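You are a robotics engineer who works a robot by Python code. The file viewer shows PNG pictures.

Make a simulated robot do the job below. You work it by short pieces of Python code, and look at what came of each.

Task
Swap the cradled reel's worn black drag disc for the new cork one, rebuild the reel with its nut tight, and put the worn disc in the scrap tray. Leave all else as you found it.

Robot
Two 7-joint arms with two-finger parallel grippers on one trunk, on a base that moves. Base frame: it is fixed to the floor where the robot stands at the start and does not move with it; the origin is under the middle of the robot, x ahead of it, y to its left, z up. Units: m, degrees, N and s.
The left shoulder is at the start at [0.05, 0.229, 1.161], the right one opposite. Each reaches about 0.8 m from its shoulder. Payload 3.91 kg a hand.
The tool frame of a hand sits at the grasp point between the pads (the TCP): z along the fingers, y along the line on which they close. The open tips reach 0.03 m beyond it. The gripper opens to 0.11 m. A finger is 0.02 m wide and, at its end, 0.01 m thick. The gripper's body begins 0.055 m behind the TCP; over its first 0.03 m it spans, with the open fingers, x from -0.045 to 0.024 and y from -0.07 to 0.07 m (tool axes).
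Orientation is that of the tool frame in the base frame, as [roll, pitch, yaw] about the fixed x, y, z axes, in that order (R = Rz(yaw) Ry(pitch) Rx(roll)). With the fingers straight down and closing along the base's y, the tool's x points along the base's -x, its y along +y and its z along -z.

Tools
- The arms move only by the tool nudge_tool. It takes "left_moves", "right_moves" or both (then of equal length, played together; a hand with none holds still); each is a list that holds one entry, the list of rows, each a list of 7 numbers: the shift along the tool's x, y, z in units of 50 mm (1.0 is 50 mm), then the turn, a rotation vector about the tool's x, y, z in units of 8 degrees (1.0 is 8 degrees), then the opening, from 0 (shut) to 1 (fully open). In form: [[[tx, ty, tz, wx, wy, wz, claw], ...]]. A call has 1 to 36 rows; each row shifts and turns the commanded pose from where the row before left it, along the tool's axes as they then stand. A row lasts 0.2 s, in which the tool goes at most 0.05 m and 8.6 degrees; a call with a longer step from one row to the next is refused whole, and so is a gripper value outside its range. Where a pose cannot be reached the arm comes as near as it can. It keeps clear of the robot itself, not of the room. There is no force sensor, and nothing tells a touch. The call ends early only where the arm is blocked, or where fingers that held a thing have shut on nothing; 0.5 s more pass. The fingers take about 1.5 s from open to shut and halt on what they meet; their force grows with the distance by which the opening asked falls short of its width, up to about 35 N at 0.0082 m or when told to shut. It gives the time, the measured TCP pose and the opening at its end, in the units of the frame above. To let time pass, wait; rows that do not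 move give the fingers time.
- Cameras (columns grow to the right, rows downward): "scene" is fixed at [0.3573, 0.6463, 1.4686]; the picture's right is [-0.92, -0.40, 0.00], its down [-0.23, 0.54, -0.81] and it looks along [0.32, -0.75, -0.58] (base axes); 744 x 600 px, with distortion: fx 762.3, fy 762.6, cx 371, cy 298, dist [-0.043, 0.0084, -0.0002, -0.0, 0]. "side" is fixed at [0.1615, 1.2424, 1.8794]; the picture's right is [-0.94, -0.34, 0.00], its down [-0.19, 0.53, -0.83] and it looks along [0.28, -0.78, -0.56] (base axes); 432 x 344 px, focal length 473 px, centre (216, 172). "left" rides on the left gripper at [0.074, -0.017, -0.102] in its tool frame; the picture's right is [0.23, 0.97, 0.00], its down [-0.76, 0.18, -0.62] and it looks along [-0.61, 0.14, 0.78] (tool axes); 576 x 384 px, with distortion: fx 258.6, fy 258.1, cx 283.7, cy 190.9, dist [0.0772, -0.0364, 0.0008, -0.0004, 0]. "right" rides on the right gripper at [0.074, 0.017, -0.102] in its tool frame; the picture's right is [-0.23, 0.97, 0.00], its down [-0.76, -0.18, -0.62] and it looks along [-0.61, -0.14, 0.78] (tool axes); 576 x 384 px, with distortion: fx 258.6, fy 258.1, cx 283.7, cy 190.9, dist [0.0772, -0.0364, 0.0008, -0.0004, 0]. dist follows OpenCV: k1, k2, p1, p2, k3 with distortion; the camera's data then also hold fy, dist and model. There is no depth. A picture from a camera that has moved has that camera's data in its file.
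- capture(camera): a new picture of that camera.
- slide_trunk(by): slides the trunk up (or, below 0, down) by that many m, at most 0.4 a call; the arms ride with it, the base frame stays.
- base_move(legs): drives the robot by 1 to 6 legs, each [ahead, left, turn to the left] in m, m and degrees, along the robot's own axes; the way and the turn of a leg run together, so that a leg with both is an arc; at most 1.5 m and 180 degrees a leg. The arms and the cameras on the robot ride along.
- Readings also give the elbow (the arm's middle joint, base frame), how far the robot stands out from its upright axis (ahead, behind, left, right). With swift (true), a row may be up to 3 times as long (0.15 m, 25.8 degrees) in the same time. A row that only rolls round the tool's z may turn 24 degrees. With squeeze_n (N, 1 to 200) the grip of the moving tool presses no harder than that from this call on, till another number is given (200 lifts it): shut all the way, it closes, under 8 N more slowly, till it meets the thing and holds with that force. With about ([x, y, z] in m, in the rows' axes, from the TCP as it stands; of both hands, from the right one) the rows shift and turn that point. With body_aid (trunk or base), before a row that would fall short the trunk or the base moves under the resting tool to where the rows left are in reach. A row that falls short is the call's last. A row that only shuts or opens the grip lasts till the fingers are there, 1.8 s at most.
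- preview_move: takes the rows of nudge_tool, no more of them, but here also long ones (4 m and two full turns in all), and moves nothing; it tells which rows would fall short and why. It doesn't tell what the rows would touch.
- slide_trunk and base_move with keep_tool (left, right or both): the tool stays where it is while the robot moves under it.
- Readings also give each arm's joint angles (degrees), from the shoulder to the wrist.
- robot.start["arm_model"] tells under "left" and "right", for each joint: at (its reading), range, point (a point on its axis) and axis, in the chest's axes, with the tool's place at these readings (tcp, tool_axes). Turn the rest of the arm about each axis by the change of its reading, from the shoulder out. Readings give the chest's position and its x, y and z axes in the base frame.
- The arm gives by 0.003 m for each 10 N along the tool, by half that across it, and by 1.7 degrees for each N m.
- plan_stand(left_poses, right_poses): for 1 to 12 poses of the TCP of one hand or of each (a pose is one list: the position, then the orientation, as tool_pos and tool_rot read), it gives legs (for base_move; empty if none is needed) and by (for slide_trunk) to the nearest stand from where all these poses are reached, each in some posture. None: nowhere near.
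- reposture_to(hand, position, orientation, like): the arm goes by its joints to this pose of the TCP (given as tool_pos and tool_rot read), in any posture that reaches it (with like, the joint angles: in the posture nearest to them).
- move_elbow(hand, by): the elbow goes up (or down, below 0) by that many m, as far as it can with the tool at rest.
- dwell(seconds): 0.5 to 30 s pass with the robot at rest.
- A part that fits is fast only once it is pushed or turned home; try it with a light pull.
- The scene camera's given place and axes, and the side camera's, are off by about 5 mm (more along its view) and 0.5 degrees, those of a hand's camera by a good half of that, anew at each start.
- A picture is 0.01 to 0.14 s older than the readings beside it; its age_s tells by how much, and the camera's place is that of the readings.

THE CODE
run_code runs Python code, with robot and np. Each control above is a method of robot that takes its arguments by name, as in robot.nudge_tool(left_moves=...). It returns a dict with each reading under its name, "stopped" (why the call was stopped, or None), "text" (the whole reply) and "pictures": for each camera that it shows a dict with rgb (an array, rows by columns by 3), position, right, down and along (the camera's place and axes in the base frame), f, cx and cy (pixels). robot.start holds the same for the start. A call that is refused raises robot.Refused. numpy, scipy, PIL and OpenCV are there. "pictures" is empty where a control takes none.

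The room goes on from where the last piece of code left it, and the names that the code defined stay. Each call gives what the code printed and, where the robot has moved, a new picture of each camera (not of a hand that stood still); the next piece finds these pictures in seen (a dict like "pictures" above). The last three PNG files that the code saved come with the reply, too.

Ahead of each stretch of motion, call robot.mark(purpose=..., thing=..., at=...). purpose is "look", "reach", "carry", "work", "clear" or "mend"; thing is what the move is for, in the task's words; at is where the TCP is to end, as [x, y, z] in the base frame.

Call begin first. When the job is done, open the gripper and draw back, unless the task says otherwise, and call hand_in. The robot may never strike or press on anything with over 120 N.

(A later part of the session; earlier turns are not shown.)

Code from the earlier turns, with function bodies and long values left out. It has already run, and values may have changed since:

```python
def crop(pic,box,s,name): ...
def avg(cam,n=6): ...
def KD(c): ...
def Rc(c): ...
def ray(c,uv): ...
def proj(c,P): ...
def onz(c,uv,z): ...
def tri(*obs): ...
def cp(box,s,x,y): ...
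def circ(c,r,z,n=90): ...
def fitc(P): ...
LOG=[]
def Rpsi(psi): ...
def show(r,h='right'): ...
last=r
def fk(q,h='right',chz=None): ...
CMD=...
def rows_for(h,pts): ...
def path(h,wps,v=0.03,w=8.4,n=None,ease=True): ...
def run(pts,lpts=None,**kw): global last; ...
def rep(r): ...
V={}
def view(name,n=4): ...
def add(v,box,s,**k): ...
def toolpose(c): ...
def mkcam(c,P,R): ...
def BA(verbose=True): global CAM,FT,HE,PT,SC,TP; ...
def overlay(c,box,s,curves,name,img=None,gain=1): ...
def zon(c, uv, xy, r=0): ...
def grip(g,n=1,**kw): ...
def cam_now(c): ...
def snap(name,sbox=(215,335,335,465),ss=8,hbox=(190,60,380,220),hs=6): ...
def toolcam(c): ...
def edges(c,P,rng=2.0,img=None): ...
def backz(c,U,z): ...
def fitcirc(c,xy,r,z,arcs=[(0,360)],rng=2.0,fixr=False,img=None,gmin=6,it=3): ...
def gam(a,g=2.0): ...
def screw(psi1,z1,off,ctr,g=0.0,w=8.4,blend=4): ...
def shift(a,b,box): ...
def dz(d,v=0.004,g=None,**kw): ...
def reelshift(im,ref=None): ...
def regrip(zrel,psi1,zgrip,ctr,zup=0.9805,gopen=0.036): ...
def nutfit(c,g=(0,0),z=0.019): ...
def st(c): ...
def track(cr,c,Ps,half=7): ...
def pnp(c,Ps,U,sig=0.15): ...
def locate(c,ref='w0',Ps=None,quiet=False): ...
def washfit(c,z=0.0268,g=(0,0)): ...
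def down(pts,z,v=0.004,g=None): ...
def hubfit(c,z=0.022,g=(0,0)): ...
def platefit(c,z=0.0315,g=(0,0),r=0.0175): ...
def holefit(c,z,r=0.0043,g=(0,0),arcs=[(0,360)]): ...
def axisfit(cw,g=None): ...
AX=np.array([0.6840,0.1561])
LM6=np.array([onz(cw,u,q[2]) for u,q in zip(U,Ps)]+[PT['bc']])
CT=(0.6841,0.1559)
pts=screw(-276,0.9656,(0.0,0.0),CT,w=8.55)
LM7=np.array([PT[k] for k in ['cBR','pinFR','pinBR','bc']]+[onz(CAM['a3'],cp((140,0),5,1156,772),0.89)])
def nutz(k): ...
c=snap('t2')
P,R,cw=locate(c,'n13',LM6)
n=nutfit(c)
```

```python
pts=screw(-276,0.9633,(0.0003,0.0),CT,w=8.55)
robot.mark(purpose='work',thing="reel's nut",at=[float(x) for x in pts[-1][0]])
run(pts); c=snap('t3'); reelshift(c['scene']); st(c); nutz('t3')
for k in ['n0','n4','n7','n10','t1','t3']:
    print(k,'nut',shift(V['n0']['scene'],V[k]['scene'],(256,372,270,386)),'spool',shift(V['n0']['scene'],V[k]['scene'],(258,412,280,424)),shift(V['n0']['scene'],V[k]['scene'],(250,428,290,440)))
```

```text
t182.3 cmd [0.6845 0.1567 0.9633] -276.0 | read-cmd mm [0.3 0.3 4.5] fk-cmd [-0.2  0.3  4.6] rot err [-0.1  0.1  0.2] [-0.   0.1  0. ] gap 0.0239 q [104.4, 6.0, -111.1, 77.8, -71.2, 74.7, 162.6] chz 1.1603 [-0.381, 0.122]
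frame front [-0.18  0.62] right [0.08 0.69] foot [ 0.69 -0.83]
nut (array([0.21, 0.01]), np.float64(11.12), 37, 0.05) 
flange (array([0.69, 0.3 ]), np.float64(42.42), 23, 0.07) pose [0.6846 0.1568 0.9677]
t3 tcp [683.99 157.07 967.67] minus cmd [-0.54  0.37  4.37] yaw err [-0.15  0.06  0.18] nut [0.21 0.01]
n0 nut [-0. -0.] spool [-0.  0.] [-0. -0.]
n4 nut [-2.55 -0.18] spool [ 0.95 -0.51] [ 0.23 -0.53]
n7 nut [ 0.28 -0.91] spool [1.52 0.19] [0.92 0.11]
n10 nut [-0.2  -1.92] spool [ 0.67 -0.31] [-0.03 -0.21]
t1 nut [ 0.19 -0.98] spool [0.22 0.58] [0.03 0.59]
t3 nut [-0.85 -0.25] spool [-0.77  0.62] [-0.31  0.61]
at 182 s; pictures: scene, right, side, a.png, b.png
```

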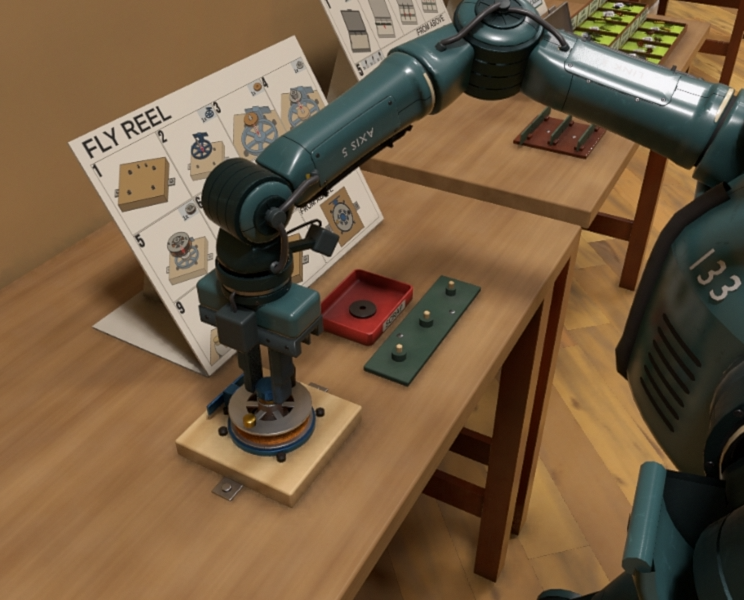

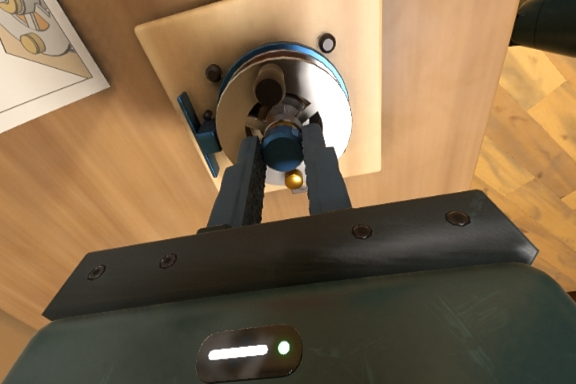

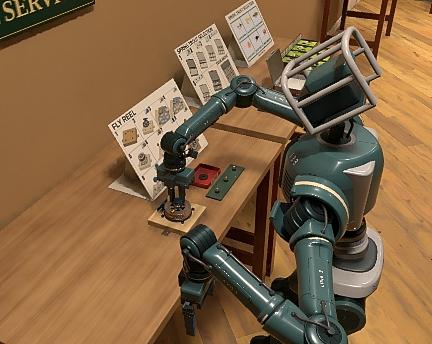

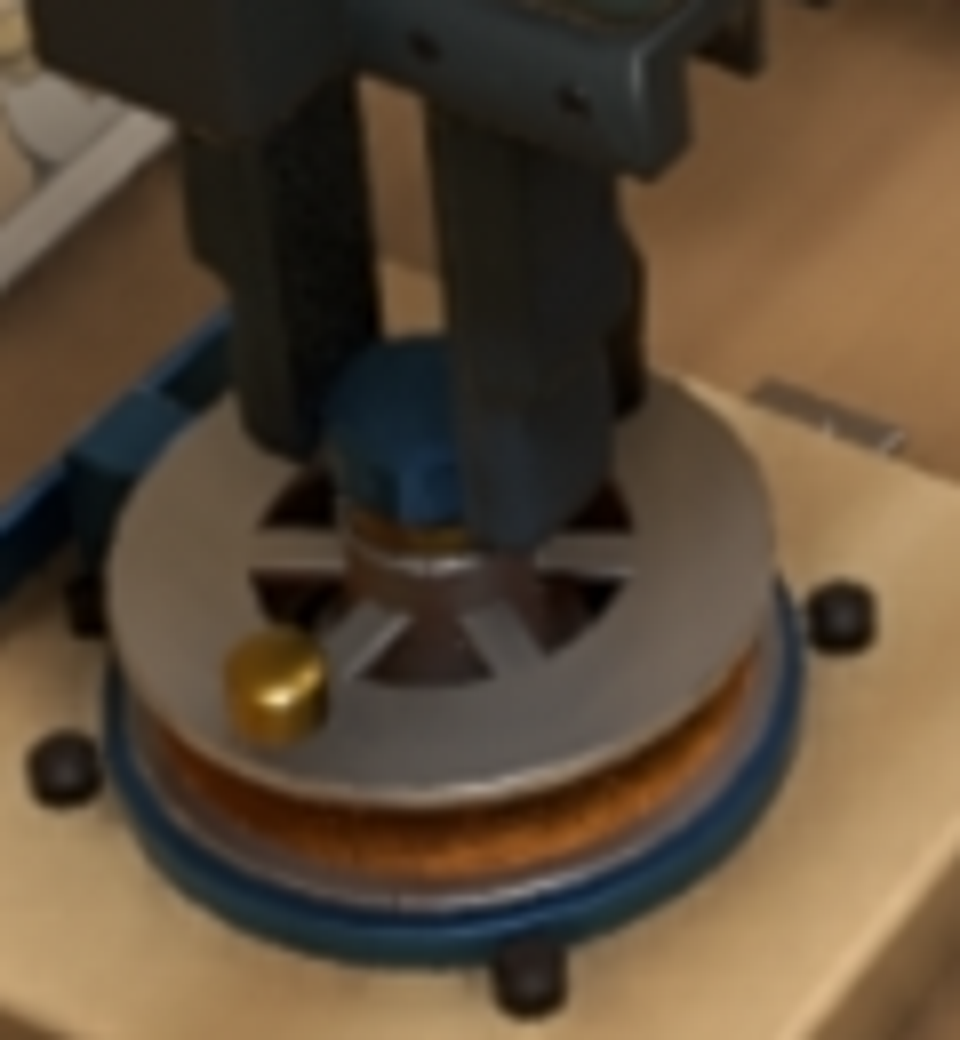

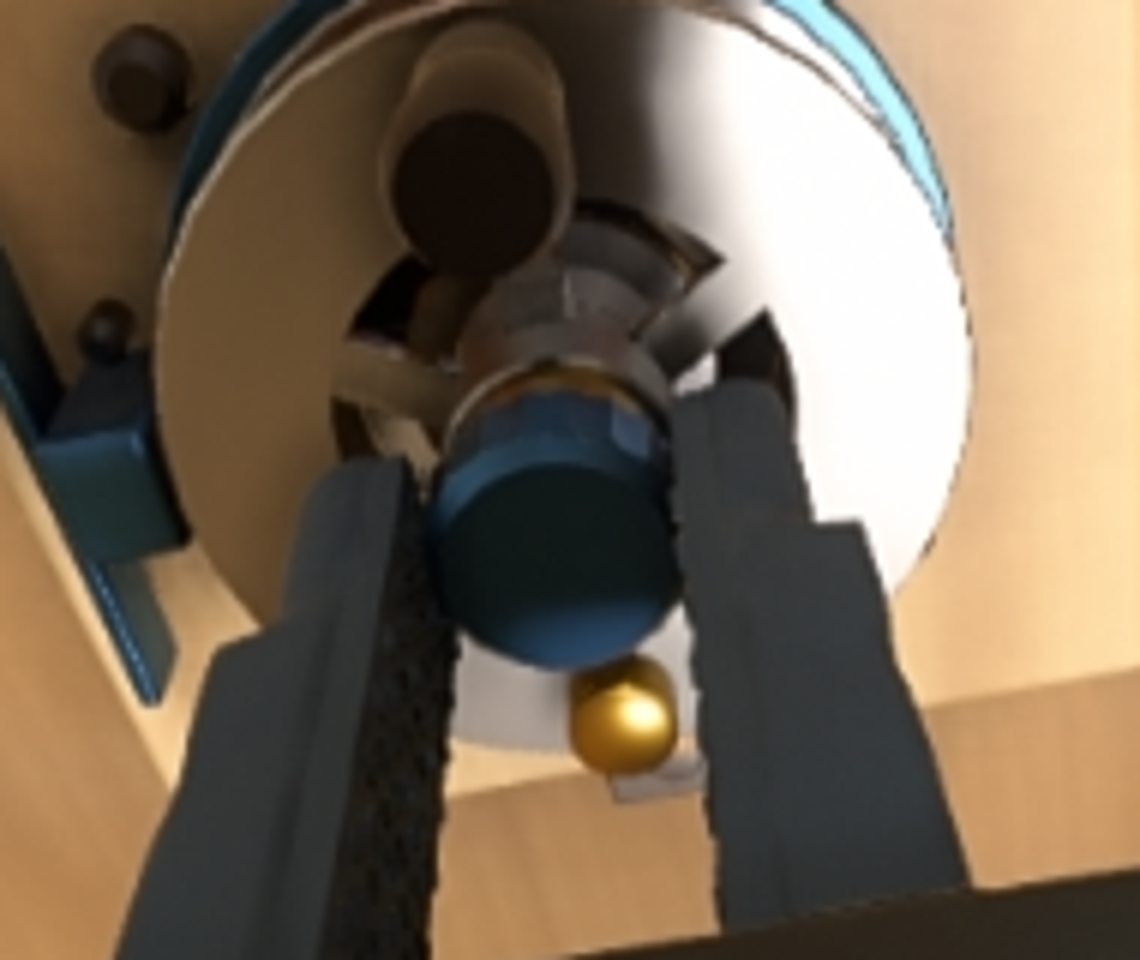

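```python
BIAS=np.array([0.0003,0.0001,0.0])
robot.mark(purpose='work',thing="reel's nut",at=[0.6844,0.156,0.9640])
run(regrip(0.9648,31,0.9640,CT,zup=0.978)); c=view('t4'); P,R,cw=locate(c,'n13',LM6); n=nutfit(c,z=P[2]-0.9481); print(n)
assert abs(n[0][0])<1.5 and 0.0228<last['right_finger_gap']<0.0252
pts=screw(-276,0.9624,(n[0][0]*1e-3,0.0),CT,w=8.55)
robot.mark(purpose='work',thing="reel's nut",at=[float(x) for x in pts[-1][0]])
run(pts); c=snap('t5'); reelshift(c['scene']); st(c); nutz('t5')
for k in ['t5']:
    print(k,'nut',shift(V['n0']['scene'],V[k]['scene'],(256,372,270,386)),'spool',shift(V['n0']['scene'],V[k]['scene'],(258,412,280,424)),shift(V['n0']['scene'],V[k]['scene'],(250,428,290,440)))
```

```text
t187.8 cmd [0.6844 0.156  0.964 ] 31.0 | read-cmd mm [-1.7 -0.9  4.7] fk-cmd [-0.3 -0.9  5.1] rot err [-0.1  0.1  0.2] [0. 0. 0.] gap 0.0247 q [93.1, 9.0, -94.7, 78.2, -86.1, 86.5, -142.0] chz 1.1606 [-0.381, 0.122]
located [684.12 155.   968.51] minus cmd [-0.28 -1.    4.51] tilt [-0.08  0.06  0.03] res [ 0.09  0.08 -0.35 -0.01  0.05 -0.06 -0.   -0.09  0.09 -0.09 -0.    0.06 -0.04  0.1 ]
(array([-0.76, -0.01]), np.float64(10.98), 33, 0.05)
t195.4 cmd [0.6843 0.1552 0.9624] -276.0 | read-cmd mm [-0.3 -1.3  6.6] fk-cmd [ 0.2 -0.4  5.8] rot err [ 0.   0.1 -0.1] [ 0.1  0.  -0.1] gap 0.0247 q [102.4, 7.2, -108.1, 78.2, -74.1, 76.7, 163.4] chz 1.1604 [-0.381, 0.122]
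frame front [-0.17 -0.26] right [ 0.34 -0.32] foot [ 0.67 -0.77]
nut (array([-0.1 ,  0.18]), np.float64(10.95), 35, 0.06) 
flange (array([ 0.23, -0.02]), np.float64(42.28), 23, 0.11) pose [0.6844 0.1544 0.9683]
t5 tcp [684.03 154.71 968.13] minus cmd [-0.29 -0.53  5.73] yaw err [-0.04  0.05  0.01] nut [-0.1   0.18]
t5 nut [ 0.28 -0.63] spool [ 0.41 -0.65] [-0.22 -0.62]
at 195 s; pictures: scene, side, a.png, b.png
```

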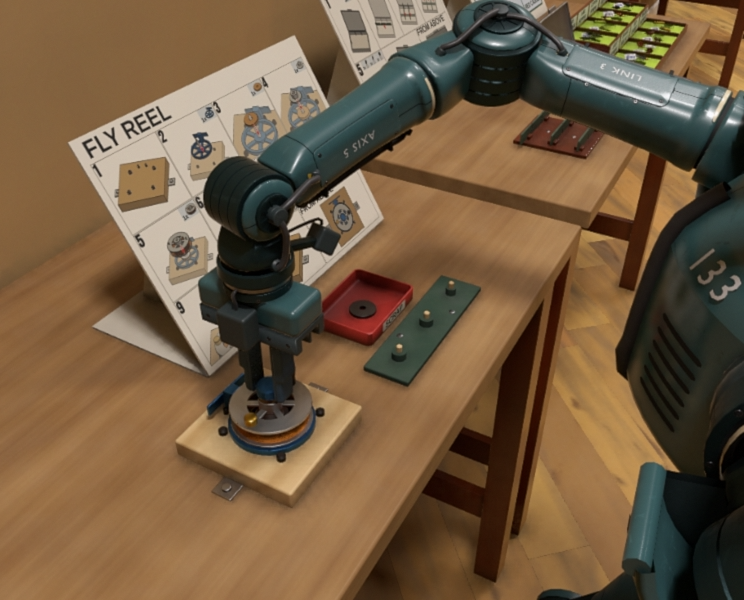

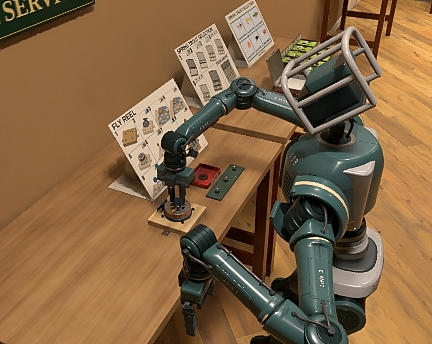

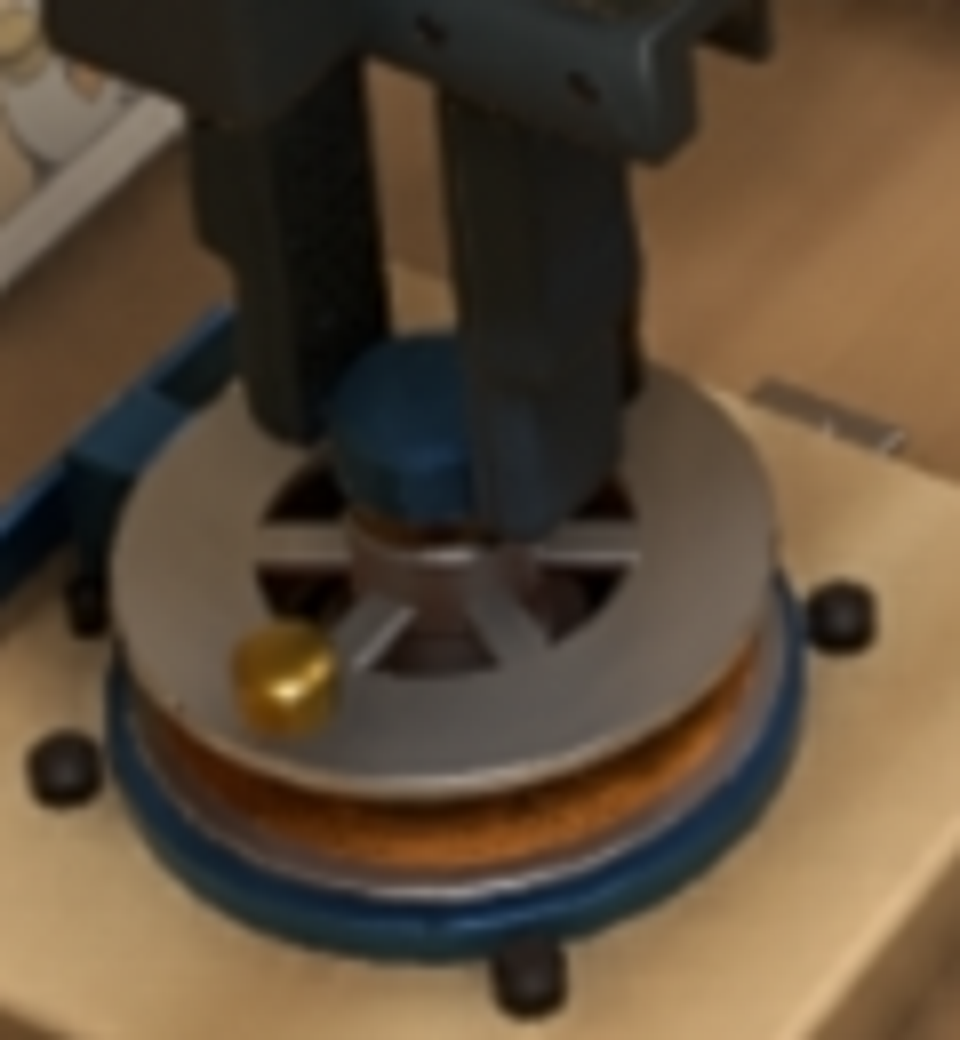

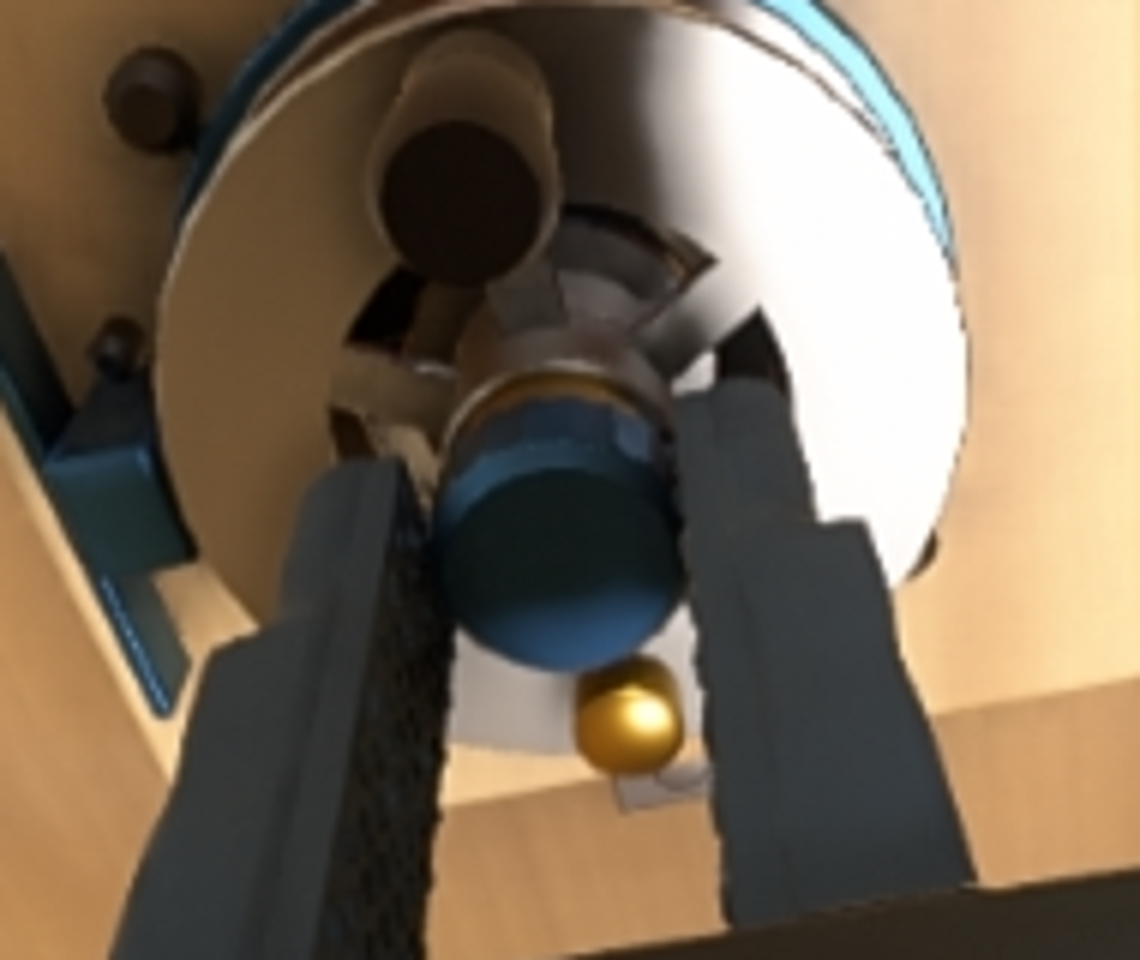

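```python
import inspect
for c,r in LOG[-14:]:
    print(np.round(c['p'],4),c['psi'],c['g'],r['right_tool_pos'],r['right_tool_rot'],r['right_finger_gap'],r['right_joint angles'][-1] if 'right_joint angles' in r else None)
print('---- first')
for c,r in LOG[:22]:
    print(np.round(c['p'],4),c['psi'],c['g'],r['right_tool_pos'],r['right_tool_rot'],r['right_finger_gap'])
print(list(V.keys()))
c=snap('m0')
```

```text
[0.6139 0.0546 0.8983] -96.0 0.0 [0.6143, 0.053, 0.902] [-179.6, -0.1, 84.2] 0.0212 -7.4
[0.6845 0.1566 0.977 ] -96.0 0.0 [0.6833, 0.1567, 0.9797] [-179.6, -0.1, 84.3] 0.0212 -15.8
[0.6849 0.1555 0.9665] -96.0 0.0 [0.684, 0.1554, 0.967] [-179.6, -0.1, 84.3] 0.0212 -16.1
[0.6847 0.1561 0.9573] -96.0 0.0 [0.6848, 0.1555, 0.9611] [-179.7, -0.2, 84.2] 0.0212 -15.9
[0.6847 0.1561 0.9593] -96.0 0.036 [0.6847, 0.1555, 0.9609] [-179.6, -0.2, 84.2] 0.0366 -15.9
[0.7143 0.0217 0.899 ] -55.99999999999999 0.036 [0.7137, 0.0212, 0.9005] [-180.0, 0.0, 123.8] 0.0366 -67.5
[0.7147 0.0221 0.899 ] -56.0 0.0 [0.7132, 0.0218, 0.9004] [-180.0, 0.0, 123.8] 0.0236 -67.7
[0.6848 0.1565 0.9785] 31.0 0.0 [0.6845, 0.1562, 0.9801] [179.8, 0.0, -148.9] 0.0236 -142.4
[0.6841 0.1564 0.966 ] 31.0 0.0 [0.6827, 0.1547, 0.9701] [179.9, 0.1, -148.9] 0.0236 -142.1
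[0.6845 0.1564 0.9656] -276.0 0.0 [0.6838, 0.1566, 0.9702] [-179.9, 0.0, -96.2] 0.0235 162.1
[0.6845 0.1564 0.965 ] 31.0 0.0 [0.6845, 0.1564, 0.9685] [179.9, -0.2, -149.0] 0.0239 -142.3
[0.6845 0.1567 0.9633] -276.0 0.0 [0.6848, 0.157, 0.9678] [179.9, -0.1, -95.8] 0.0239 162.6
[0.6844 0.156  0.964 ] 31.0 0.0 [0.6827, 0.1551, 0.9687] [-180.0, -0.1, -148.8] 0.0247 -142.0
[0.6843 0.1552 0.9624] -276.0 0.0 [0.684, 0.1539, 0.969] [179.9, 0.0, -96.1] 0.0247 163.4
---- first
[0.635 0.115 1.05 ] -95.99999999999999 0.075 [0.6346, 0.1153, 1.0501] [-179.9, 0.0, 83.8] 0.0751
[0.67  0.145 1.012] -186.0 0.06 [0.6683, 0.1447, 1.0116] [-179.8, 0.5, -6.4] 0.061
[0.683 0.156 0.995] -276.0 0.05 [0.6827, 0.1558, 0.995] [179.8, 0.2, -96.2] 0.0489
[0.6845 0.156  0.9655] -276.0 0.0 [0.6837, 0.1549, 0.9655] [179.7, 0.1, -96.1] 0.0251
[0.6845 0.1562 0.9658] -216.0 0.0 [0.6842, 0.1557, 0.9644] [179.7, 0.1, -36.0] 0.0234
[0.6856 0.1574 0.9675] 50.0 0.0 [0.6846, 0.156, 0.967] [179.9, -0.2, -129.9] 0.0234
[0.6856 0.1574 0.9695] 50.0 0.0 [0.6841, 0.1558, 0.9701] [179.9, 0.1, -130.1] 0.0234
[0.6848 0.1564 0.9668] -265.0 0.0 [0.6832, 0.1561, 0.9671] [-180.0, 0.0, -85.3] 0.0234
[0.6854 0.157  0.9697] 42.0 0.0 [0.6852, 0.156, 0.9701] [179.9, -0.2, -137.8] 0.0234
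[0.6854 0.157  0.972 ] 42.0 0.0 [0.6837, 0.1566, 0.9706] [-179.9, -0.1, -138.0] 0.0234
[0.6847 0.156  0.968 ] -273.0 0.0 [0.6831, 0.1558, 0.9691] [179.9, 0.3, -93.0] 0.0234
[0.6848 0.1561 0.9708] 34.0 0.0 [0.6835, 0.1554, 0.9727] [-180.0, -0.2, -145.9] 0.0234
[0.6848 0.1561 0.9738] 34.0 0.0 [0.6849, 0.1551, 0.9754] [-179.9, -0.3, -145.8] 0.0234
[0.685  0.1563 0.9675] -276.0 0.0 [0.6853, 0.1551, 0.9691] [-179.9, 0.0, -95.9] 0.0236
[0.6848 0.1566 0.9686] 31.0 0.0 [0.6851, 0.1551, 0.9696] [179.8, -0.2, -148.9] 0.0236
[0.6848 0.1566 0.9706] 31.0 0.0 [0.6848, 0.1548, 0.9709] [179.8, -0.3, -149.2] 0.0236
[0.6848 0.1566 0.984 ] 31.0 0.0 [0.6843, 0.156, 0.9835] [179.8, -0.2, -149.2] 0.0236
[0.715 0.022 0.913] -55.99999999999999 0.0 [0.7144, 0.0213, 0.9133] [-180.0, -0.3, 124.1] 0.0236
[0.715  0.022  0.9005] -56.0 0.0 [0.7133, 0.0218, 0.9018] [-179.9, -0.2, 124.2] 0.0236
[0.715  0.022  0.9005] -56.0 0.036 [0.7133, 0.0218, 0.9017] [-179.9, -0.2, 124.2] 0.0357
[0.6843 0.1566 0.975 ] -96.0 0.036 [0.6836, 0.156, 0.9773] [-179.9, 0.0, 84.4] 0.0357
[0.6847 0.1566 0.96  ] -96.0 0.032 [0.6838, 0.1558, 0.9612] [-179.9, 0.0, 84.4] 0.0325
['r1', 'a1', 'a2', 'a3', 'r0', 'n0', 'n1', 'n2', 'n3', 'n4', 'n5', 'n6', 'n7', 'n8', 'n9', 'n10', 'n11', 'n12', 'n13', 'p0', 'p1', 'p2', 'w0', 'w1', 'w2', 'w3', 'w4', 'w5', 's0', 's1', 's2', 's3', 's4', 's5', 'd0', 'd1', 'd2', 'd3', 'd4', 'd5', 'k0', 'k1', 'k2', 'k3', 'k4', 'c0', 'c1', 'c2', 'c3', 'c4', 'c5', 'c6', 'e0', 'e1', 'e2', 'e3', 'e4', 'e5', 'e6', 'f0', 'f1', 'f2', 'f3', 'f4', 'f5', 'f6', 'g0', 'g1', 'g2', 'g3', 'g4', 'g5', 'm0', 'm1', 'm2', 'm3', 't1', 't2', 't3', 't4', 't5']
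at 195 s; pictures: a.png, b.png
```

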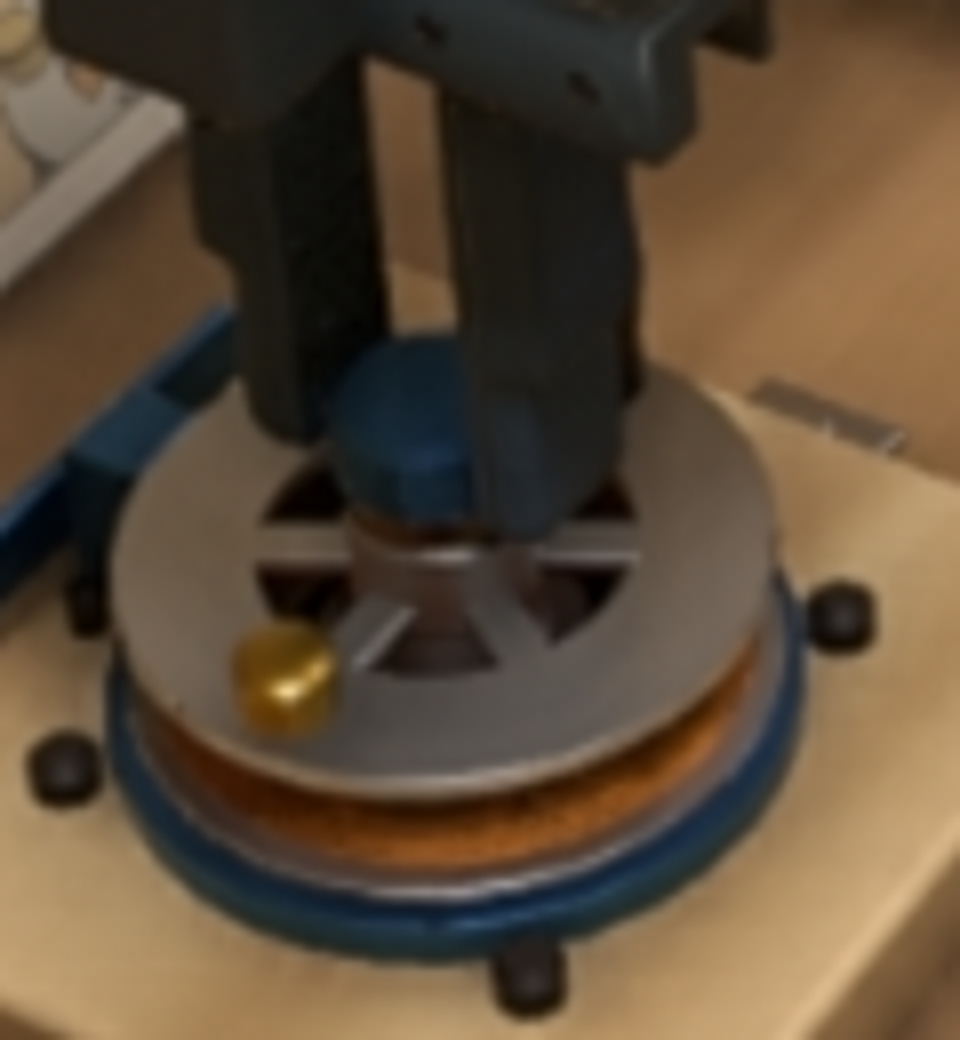

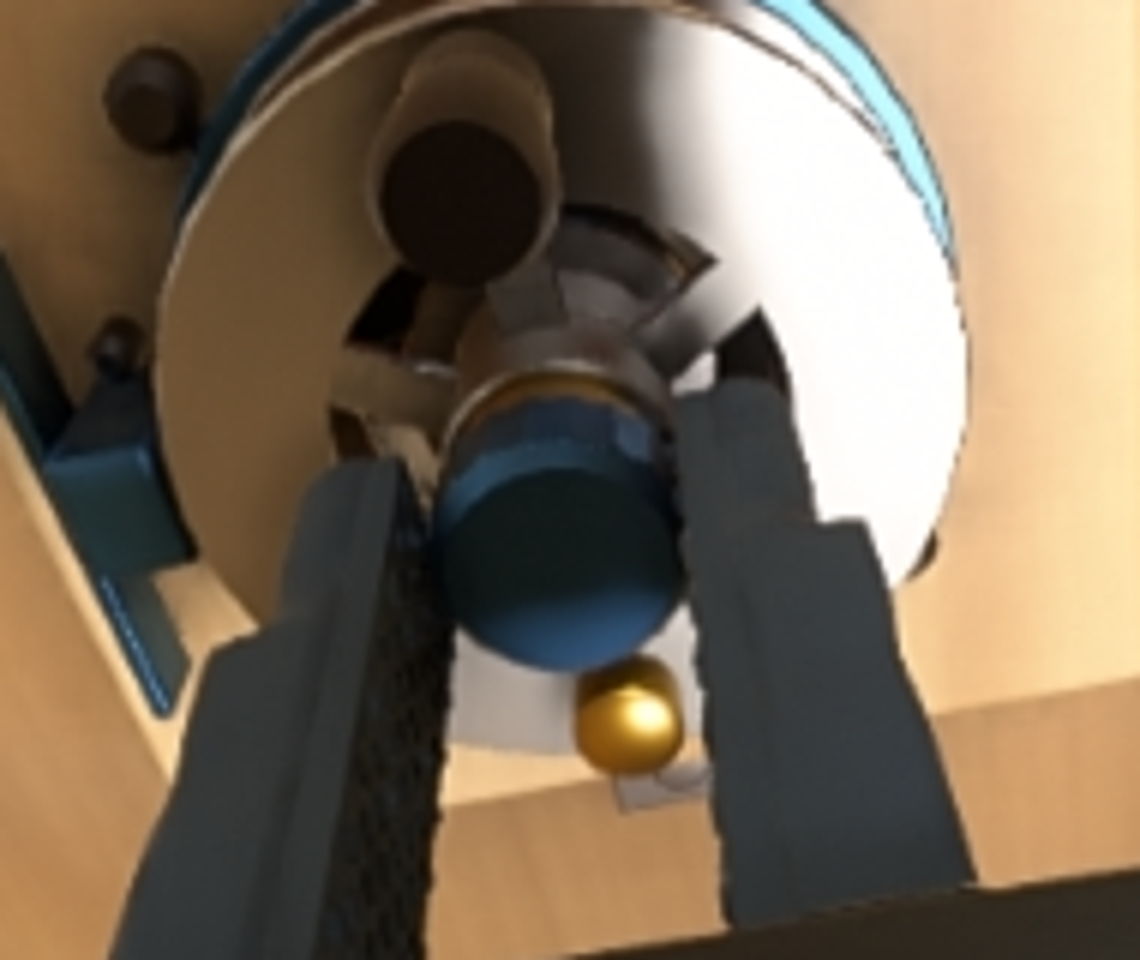

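```python
robot.mark(purpose='work',thing="reel's nut",at=[0.6841,0.1559,0.9655])
run(regrip(0.9638,10,0.9612,CT,zup=0.9775))
c=snap('t6')
try:
    P,R,cw=locate(c,'n13',LM6); print(P, P-CMD['right']['p'])
    print(nutfit(c,z=P[2]-0.947))
except Exception as e: print(e)
print(nutfit(c))
```

```text
t200.2 cmd [0.6844 0.156  0.9612] 10.0 | read-cmd mm [-0.4 -0.5 17.3] fk-cmd [ 1.6 -0.7 16.2] rot err [ 0.2 -0.3  0.2] [ 0.1 -0.2  0.2] gap 0.0 q [93.4, 9.0, -93.6, 77.9, -86.2, 87.5, -121.4] chz 1.1602 [-0.381, 0.122]
located [685.02 155.43 977.44] minus cmd [ 0.62 -0.57 16.24] tilt [ 0.18 -0.28  0.3 ] res [-0.07 -0.19  1.75 -0.2  -0.15  8.38 -0.14  0.    0.01 -0.15 -0.21 -0.09  0.52  0.18]
[0.685  0.1554 0.9774] [ 0.0006 -0.0006  0.0162]
(array([ 0.55, -0.25]), np.float64(11.55), 21, 0.06)
Traceback (most recent call last):
  File "code74", line 8, in <module>
    print(nutfit(c))
          ~~~~~~^^^
  File "code19", line 16, in nutfit
    def nutfit(c,g=(0,0),z=0.019): return fitcirc(toolcam(c),g,0.011,z,arcs=[(-60,60),(160,200)],rng=3)
                                          ~~~~~~~^^^^^^^^^^^^^^^^^^^^^^^^^^^^^^^^^^^^^^^^^^^^^^^^^^^^^^
  File "code15", line 20, in fitcirc
    U=np.concatenate(U); Q=backz(c,U,z)[:,:2]*1e3
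                           ~~~~~^^^^^^^
  File "code15", line 11, in backz
    K,D=KD(c); n=cv2.undistortPoints(np.array(U,float)[:,None,:],K,D)[:,0]; d=np.c_[n,np.ones(len(n))]@Rc(c)
                 ~~~~~~~~~~~~~~~~~~~^^^^^^^^^^^^^^^^^^^^^^^^^^^^^^^^^
cv2.error: OpenCV(4.12.0) /io/opencv/modules/calib3d/src/undistort.dispatch.cpp:347: error: (-215:Assertion failed) CV_IS_MAT(_src) && CV_IS_MAT(_dst) && (_src->rows == 1 || _src->cols == 1) && (_dst->rows == 1 || _dst->cols == 1) && _src->cols + _src->rows - 1 == _dst->rows + _dst->cols - 1 && (CV_MAT_TYPE(_src->type) == CV_32FC2 || CV_MAT_TYPE(_src->type) == CV_64FC2) && (CV_MAT_TYPE(_dst->type) == CV_32FC2 || CV_MAT_TYPE(_dst->type) == CV_64FC2) in function 'cvUndistortPointsInternal'
at 200 s; pictures: scene, right, side, a.png, b.png
```

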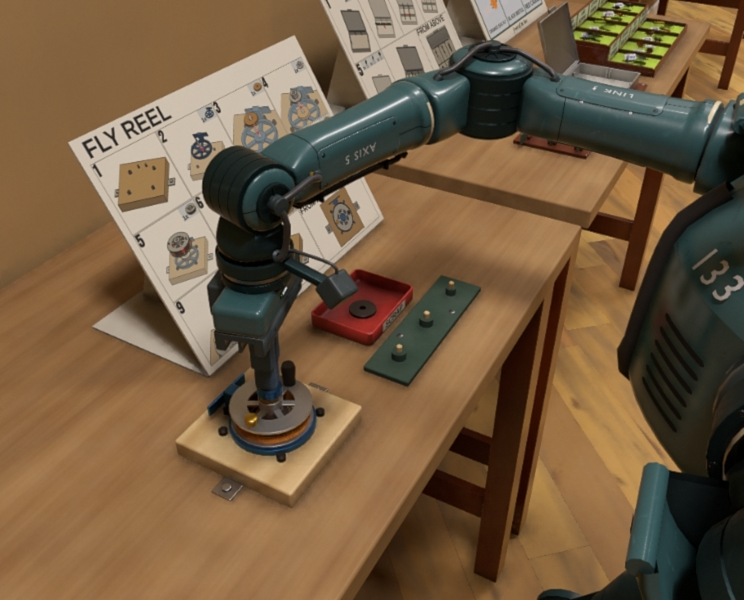

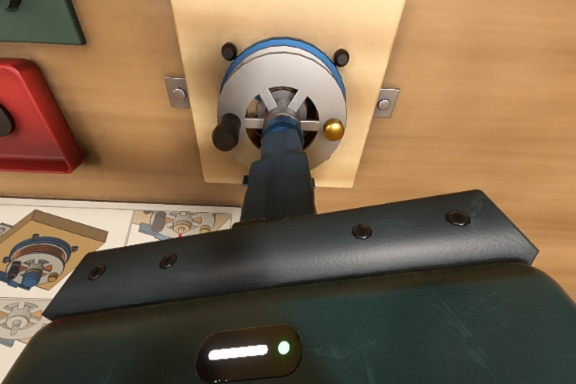

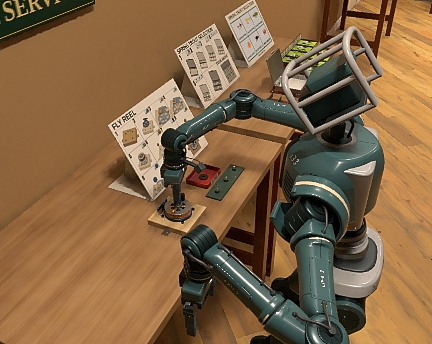

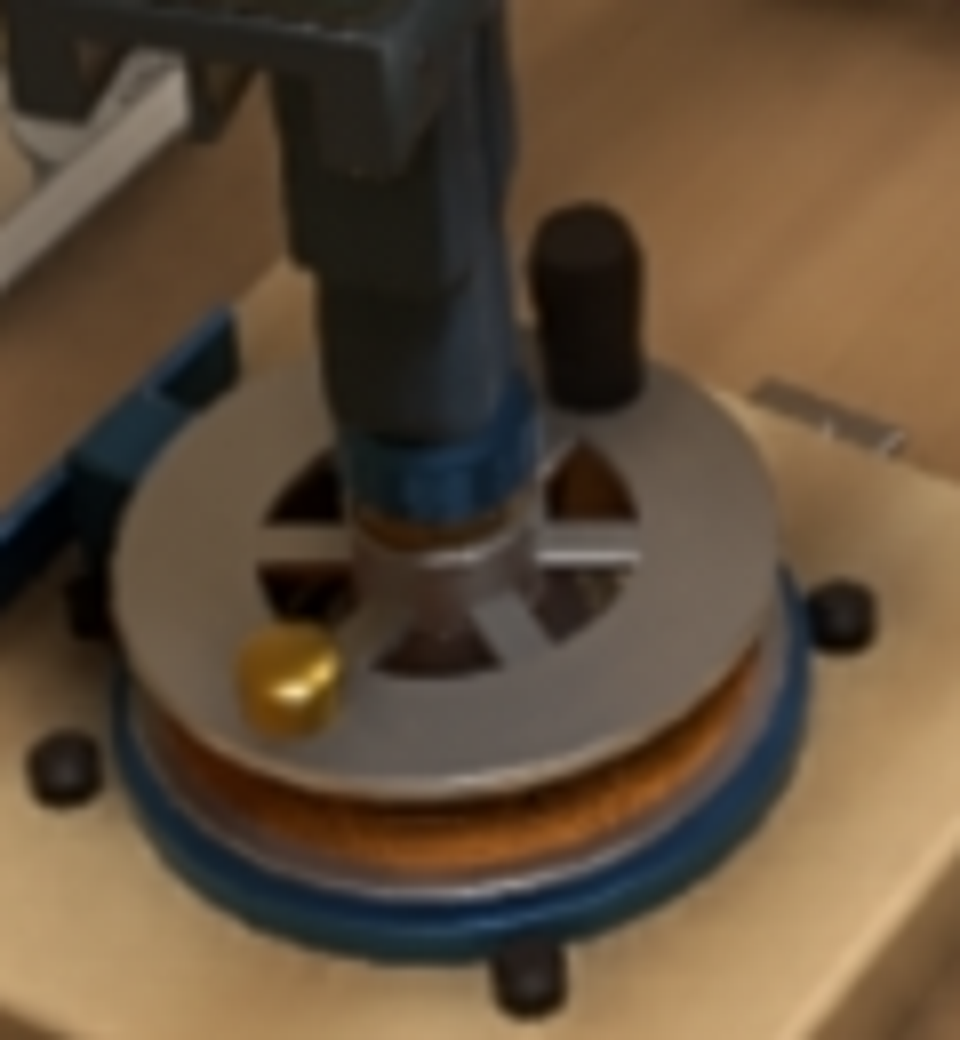

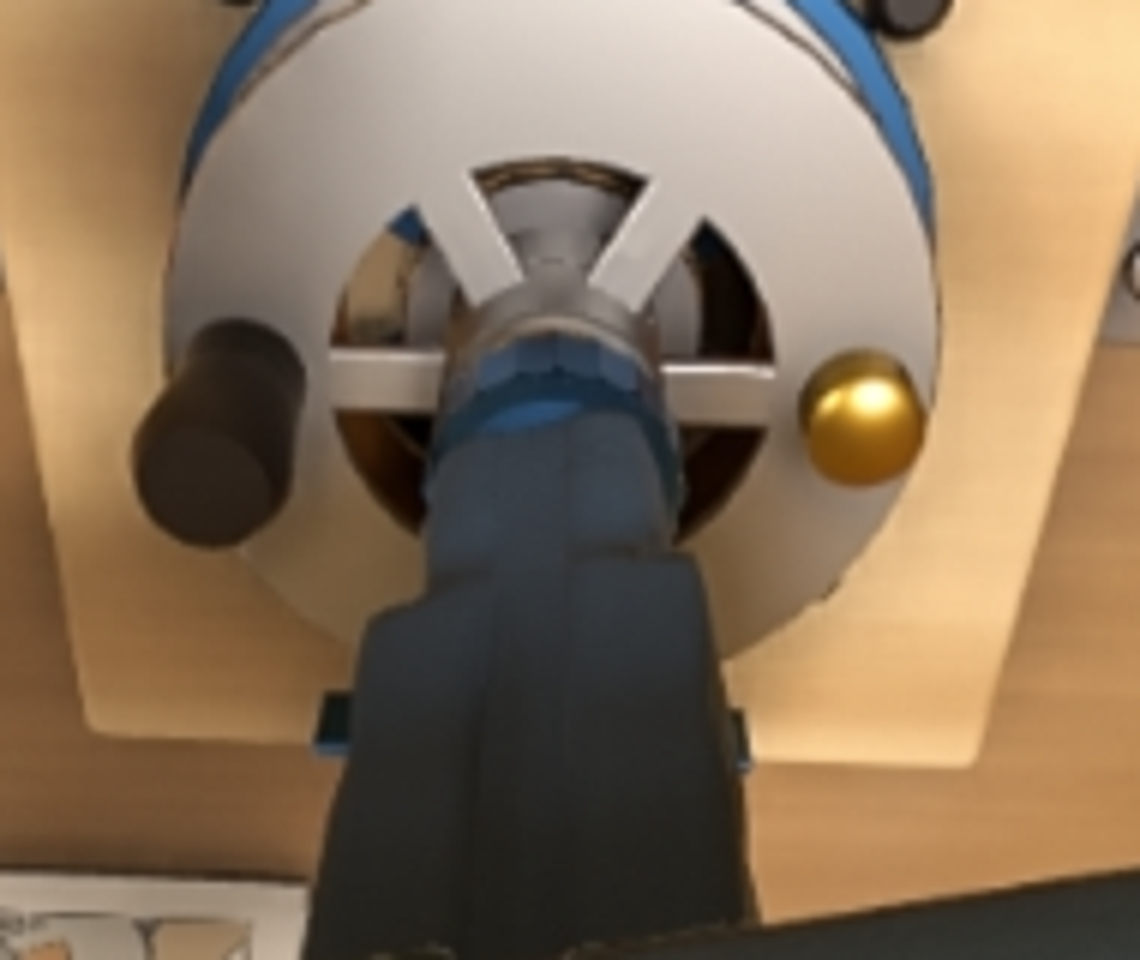

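```python
robot.mark(purpose='mend',thing="reel's nut",at=[0.6841,0.1559,0.981])
p=CMD['right']['p'].copy()
run([(np.r_[p[:2],0.970],10,0.0),(np.r_[p[:2],0.9770],10,0.0),(np.r_[p[:2],0.9772],10,0.0),(np.r_[p[:2],0.9772],10,0.036)])
c=snap('t7')
P,R,cw=locate(c,'n13',LM6); print(P, P-CMD['right']['p'])
print(nutfit(c,z=P[2]-0.947))
```

```text
t201.5 cmd [0.6844 0.156  0.9772] 10.0 | read-cmd mm [-0.9 -1.1  7.4] fk-cmd [-0.6 -0.8  6.9] rot err [-0.   0.1  0.3] [-0.1  0.1  0.2] gap 0.036 q [94.0, 9.0, -93.2, 78.1, -85.5, 88.4, -121.2] chz 1.1604 [-0.381, 0.122]
located [684.34 155.04 983.23] minus cmd [-0.06 -0.96  6.03] tilt [-0.02  0.14  0.22] res [-0.03 -0.35  1.53 -0.02 -0.14  4.76  2.4   1.71 -0.08 -0.12 -0.19 -0.1  -0.44 -4.79]
[0.6843 0.155  0.9832] [-0.0001 -0.001   0.006 ]
(array([0.11, 0.12]), np.float64(11.07), 40, 0.05)
at 202 s; pictures: scene, right, side, a.png, b.png
```

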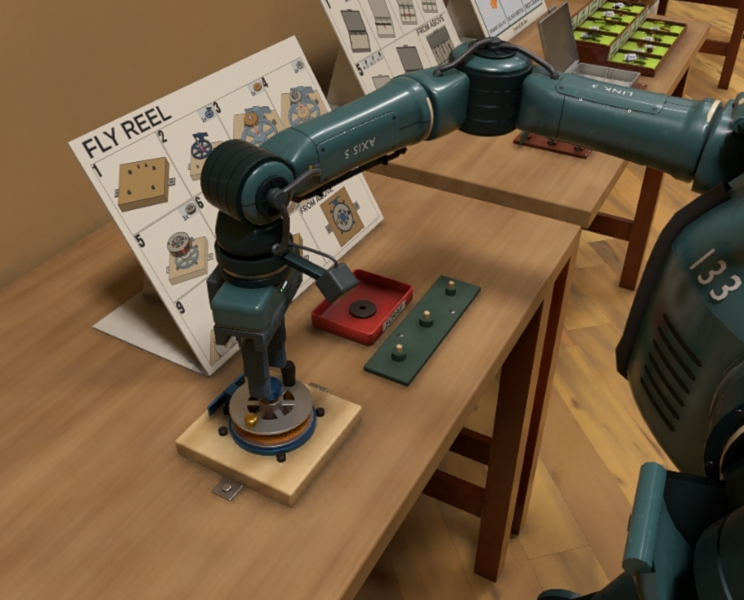

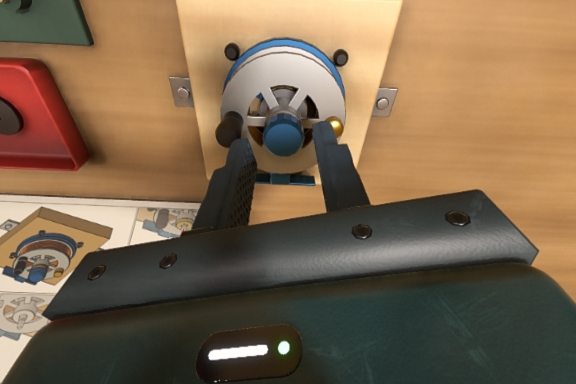

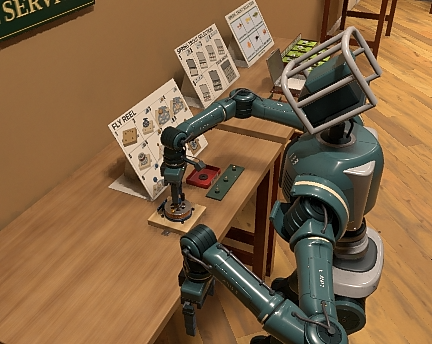

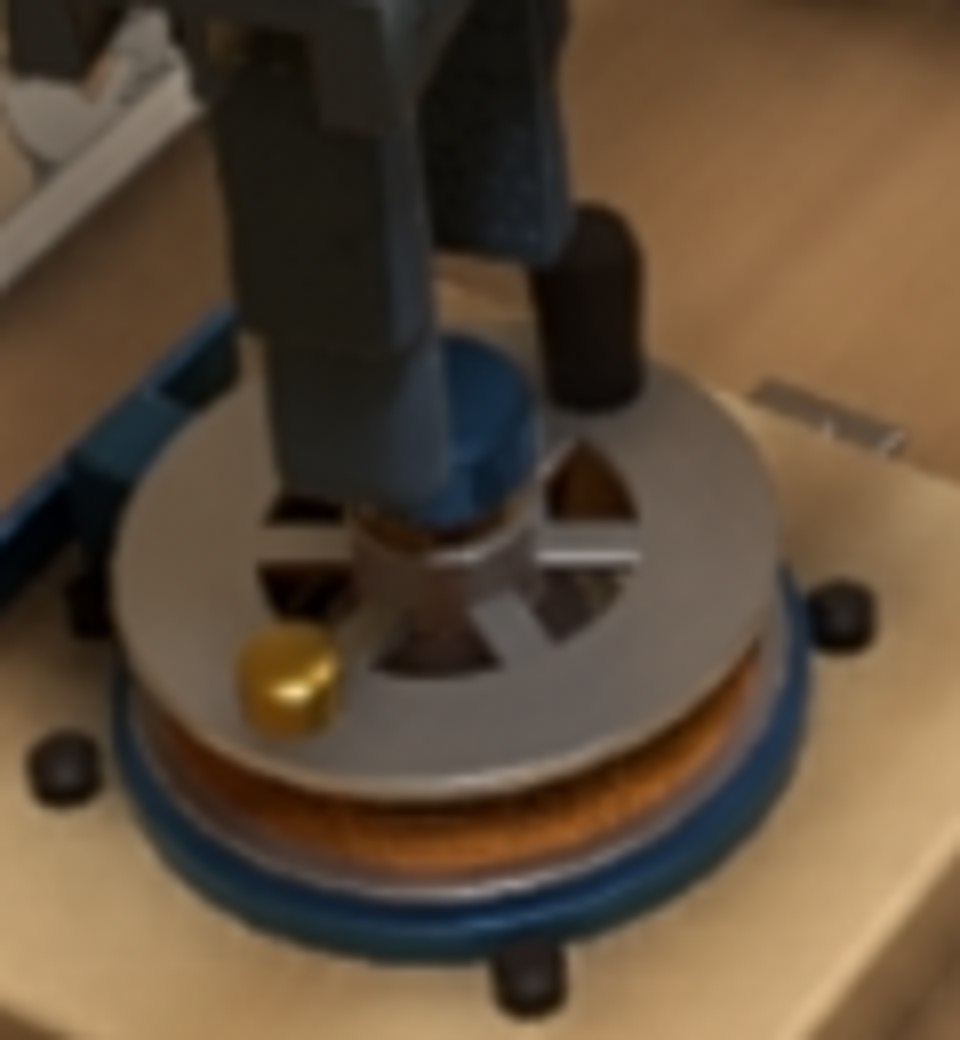

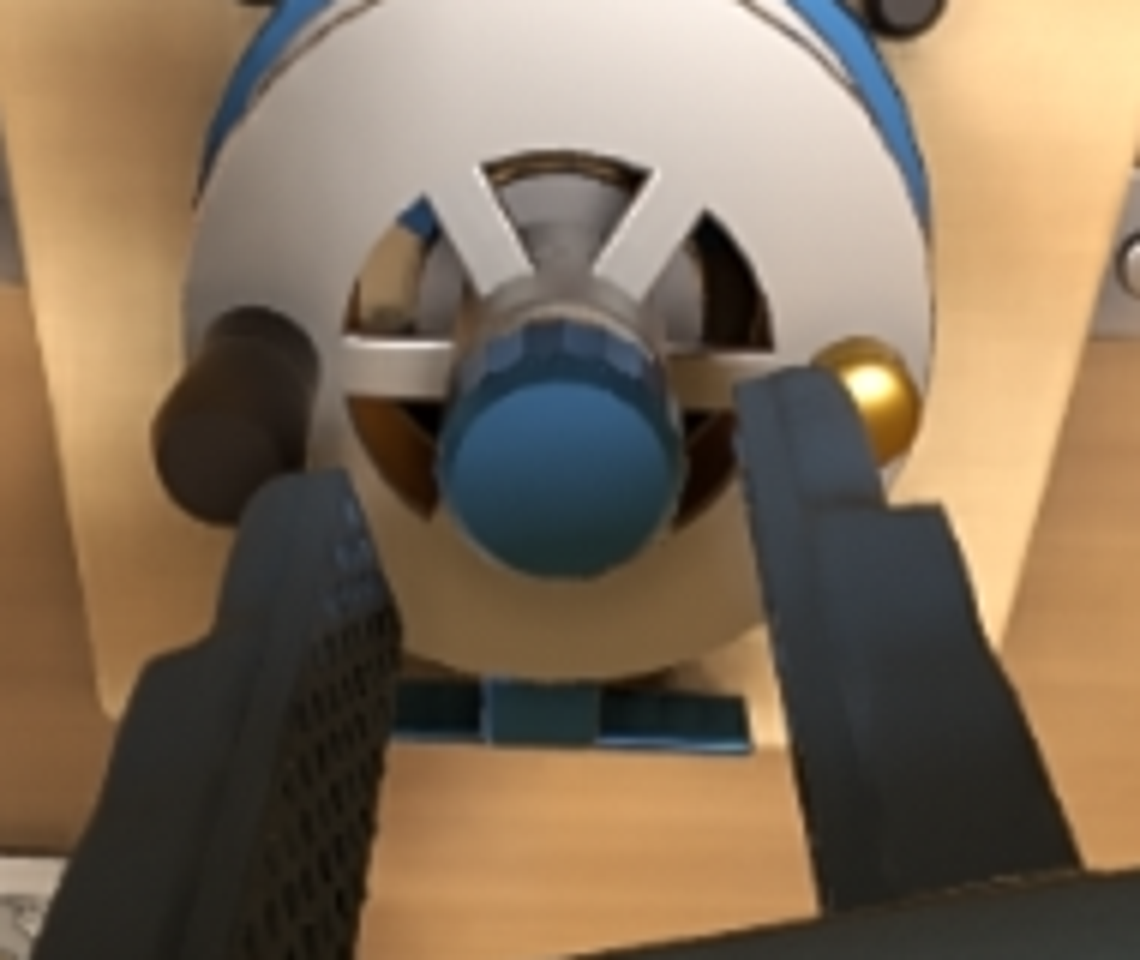

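```python
robot.mark(purpose='reach',thing="reel's nut",at=[0.6843,0.1555,0.9655])
xy=np.array([0.6844,0.1562])
run([(np.r_[xy,0.9768],30,0.035),(np.r_[xy,0.9755],44,0.035),(np.r_[xy,0.970],50,0.035),(np.r_[xy,0.9635],50,0.035),(np.r_[xy,0.9597],50,0.035)])
c=snap('t8')
try:
    P,R,cw=locate(c,'n13',LM6); print(P, P-CMD['right']['p'])
except Exception as e: print(e)
print(nutfit(c))
```

```text
t202.8 cmd [0.6844 0.1562 0.9597] 50.0 | read-cmd mm [ 0.1 -1.   6.4] fk-cmd [-0.6 -1.1  5.4] rot err [0.1 0.2 0.1] [-0.1  0.1  0.1] gap 0.036 q [92.0, 9.0, -93.9, 78.2, -87.3, 87.0, -161.0] chz 1.1631 [-0.381, 0.122]
located [683.79 155.21 966.03] minus cmd [-0.61 -0.99  6.33] tilt [-0.09  0.1   0.04] res [-0.45  0.32  4.37 -0.11 -0.33  0.01  0.09  0.29 -0.01 -0.1   0.37 -0.22 -0.18 -0.12]
[0.6838 0.1552 0.966 ] [-0.0006 -0.001   0.0063]
(array([-0.34, -0.  ]), np.float64(11.03), 33, 0.07)
at 203 s; pictures: scene, right, side, a.png, b.png
```

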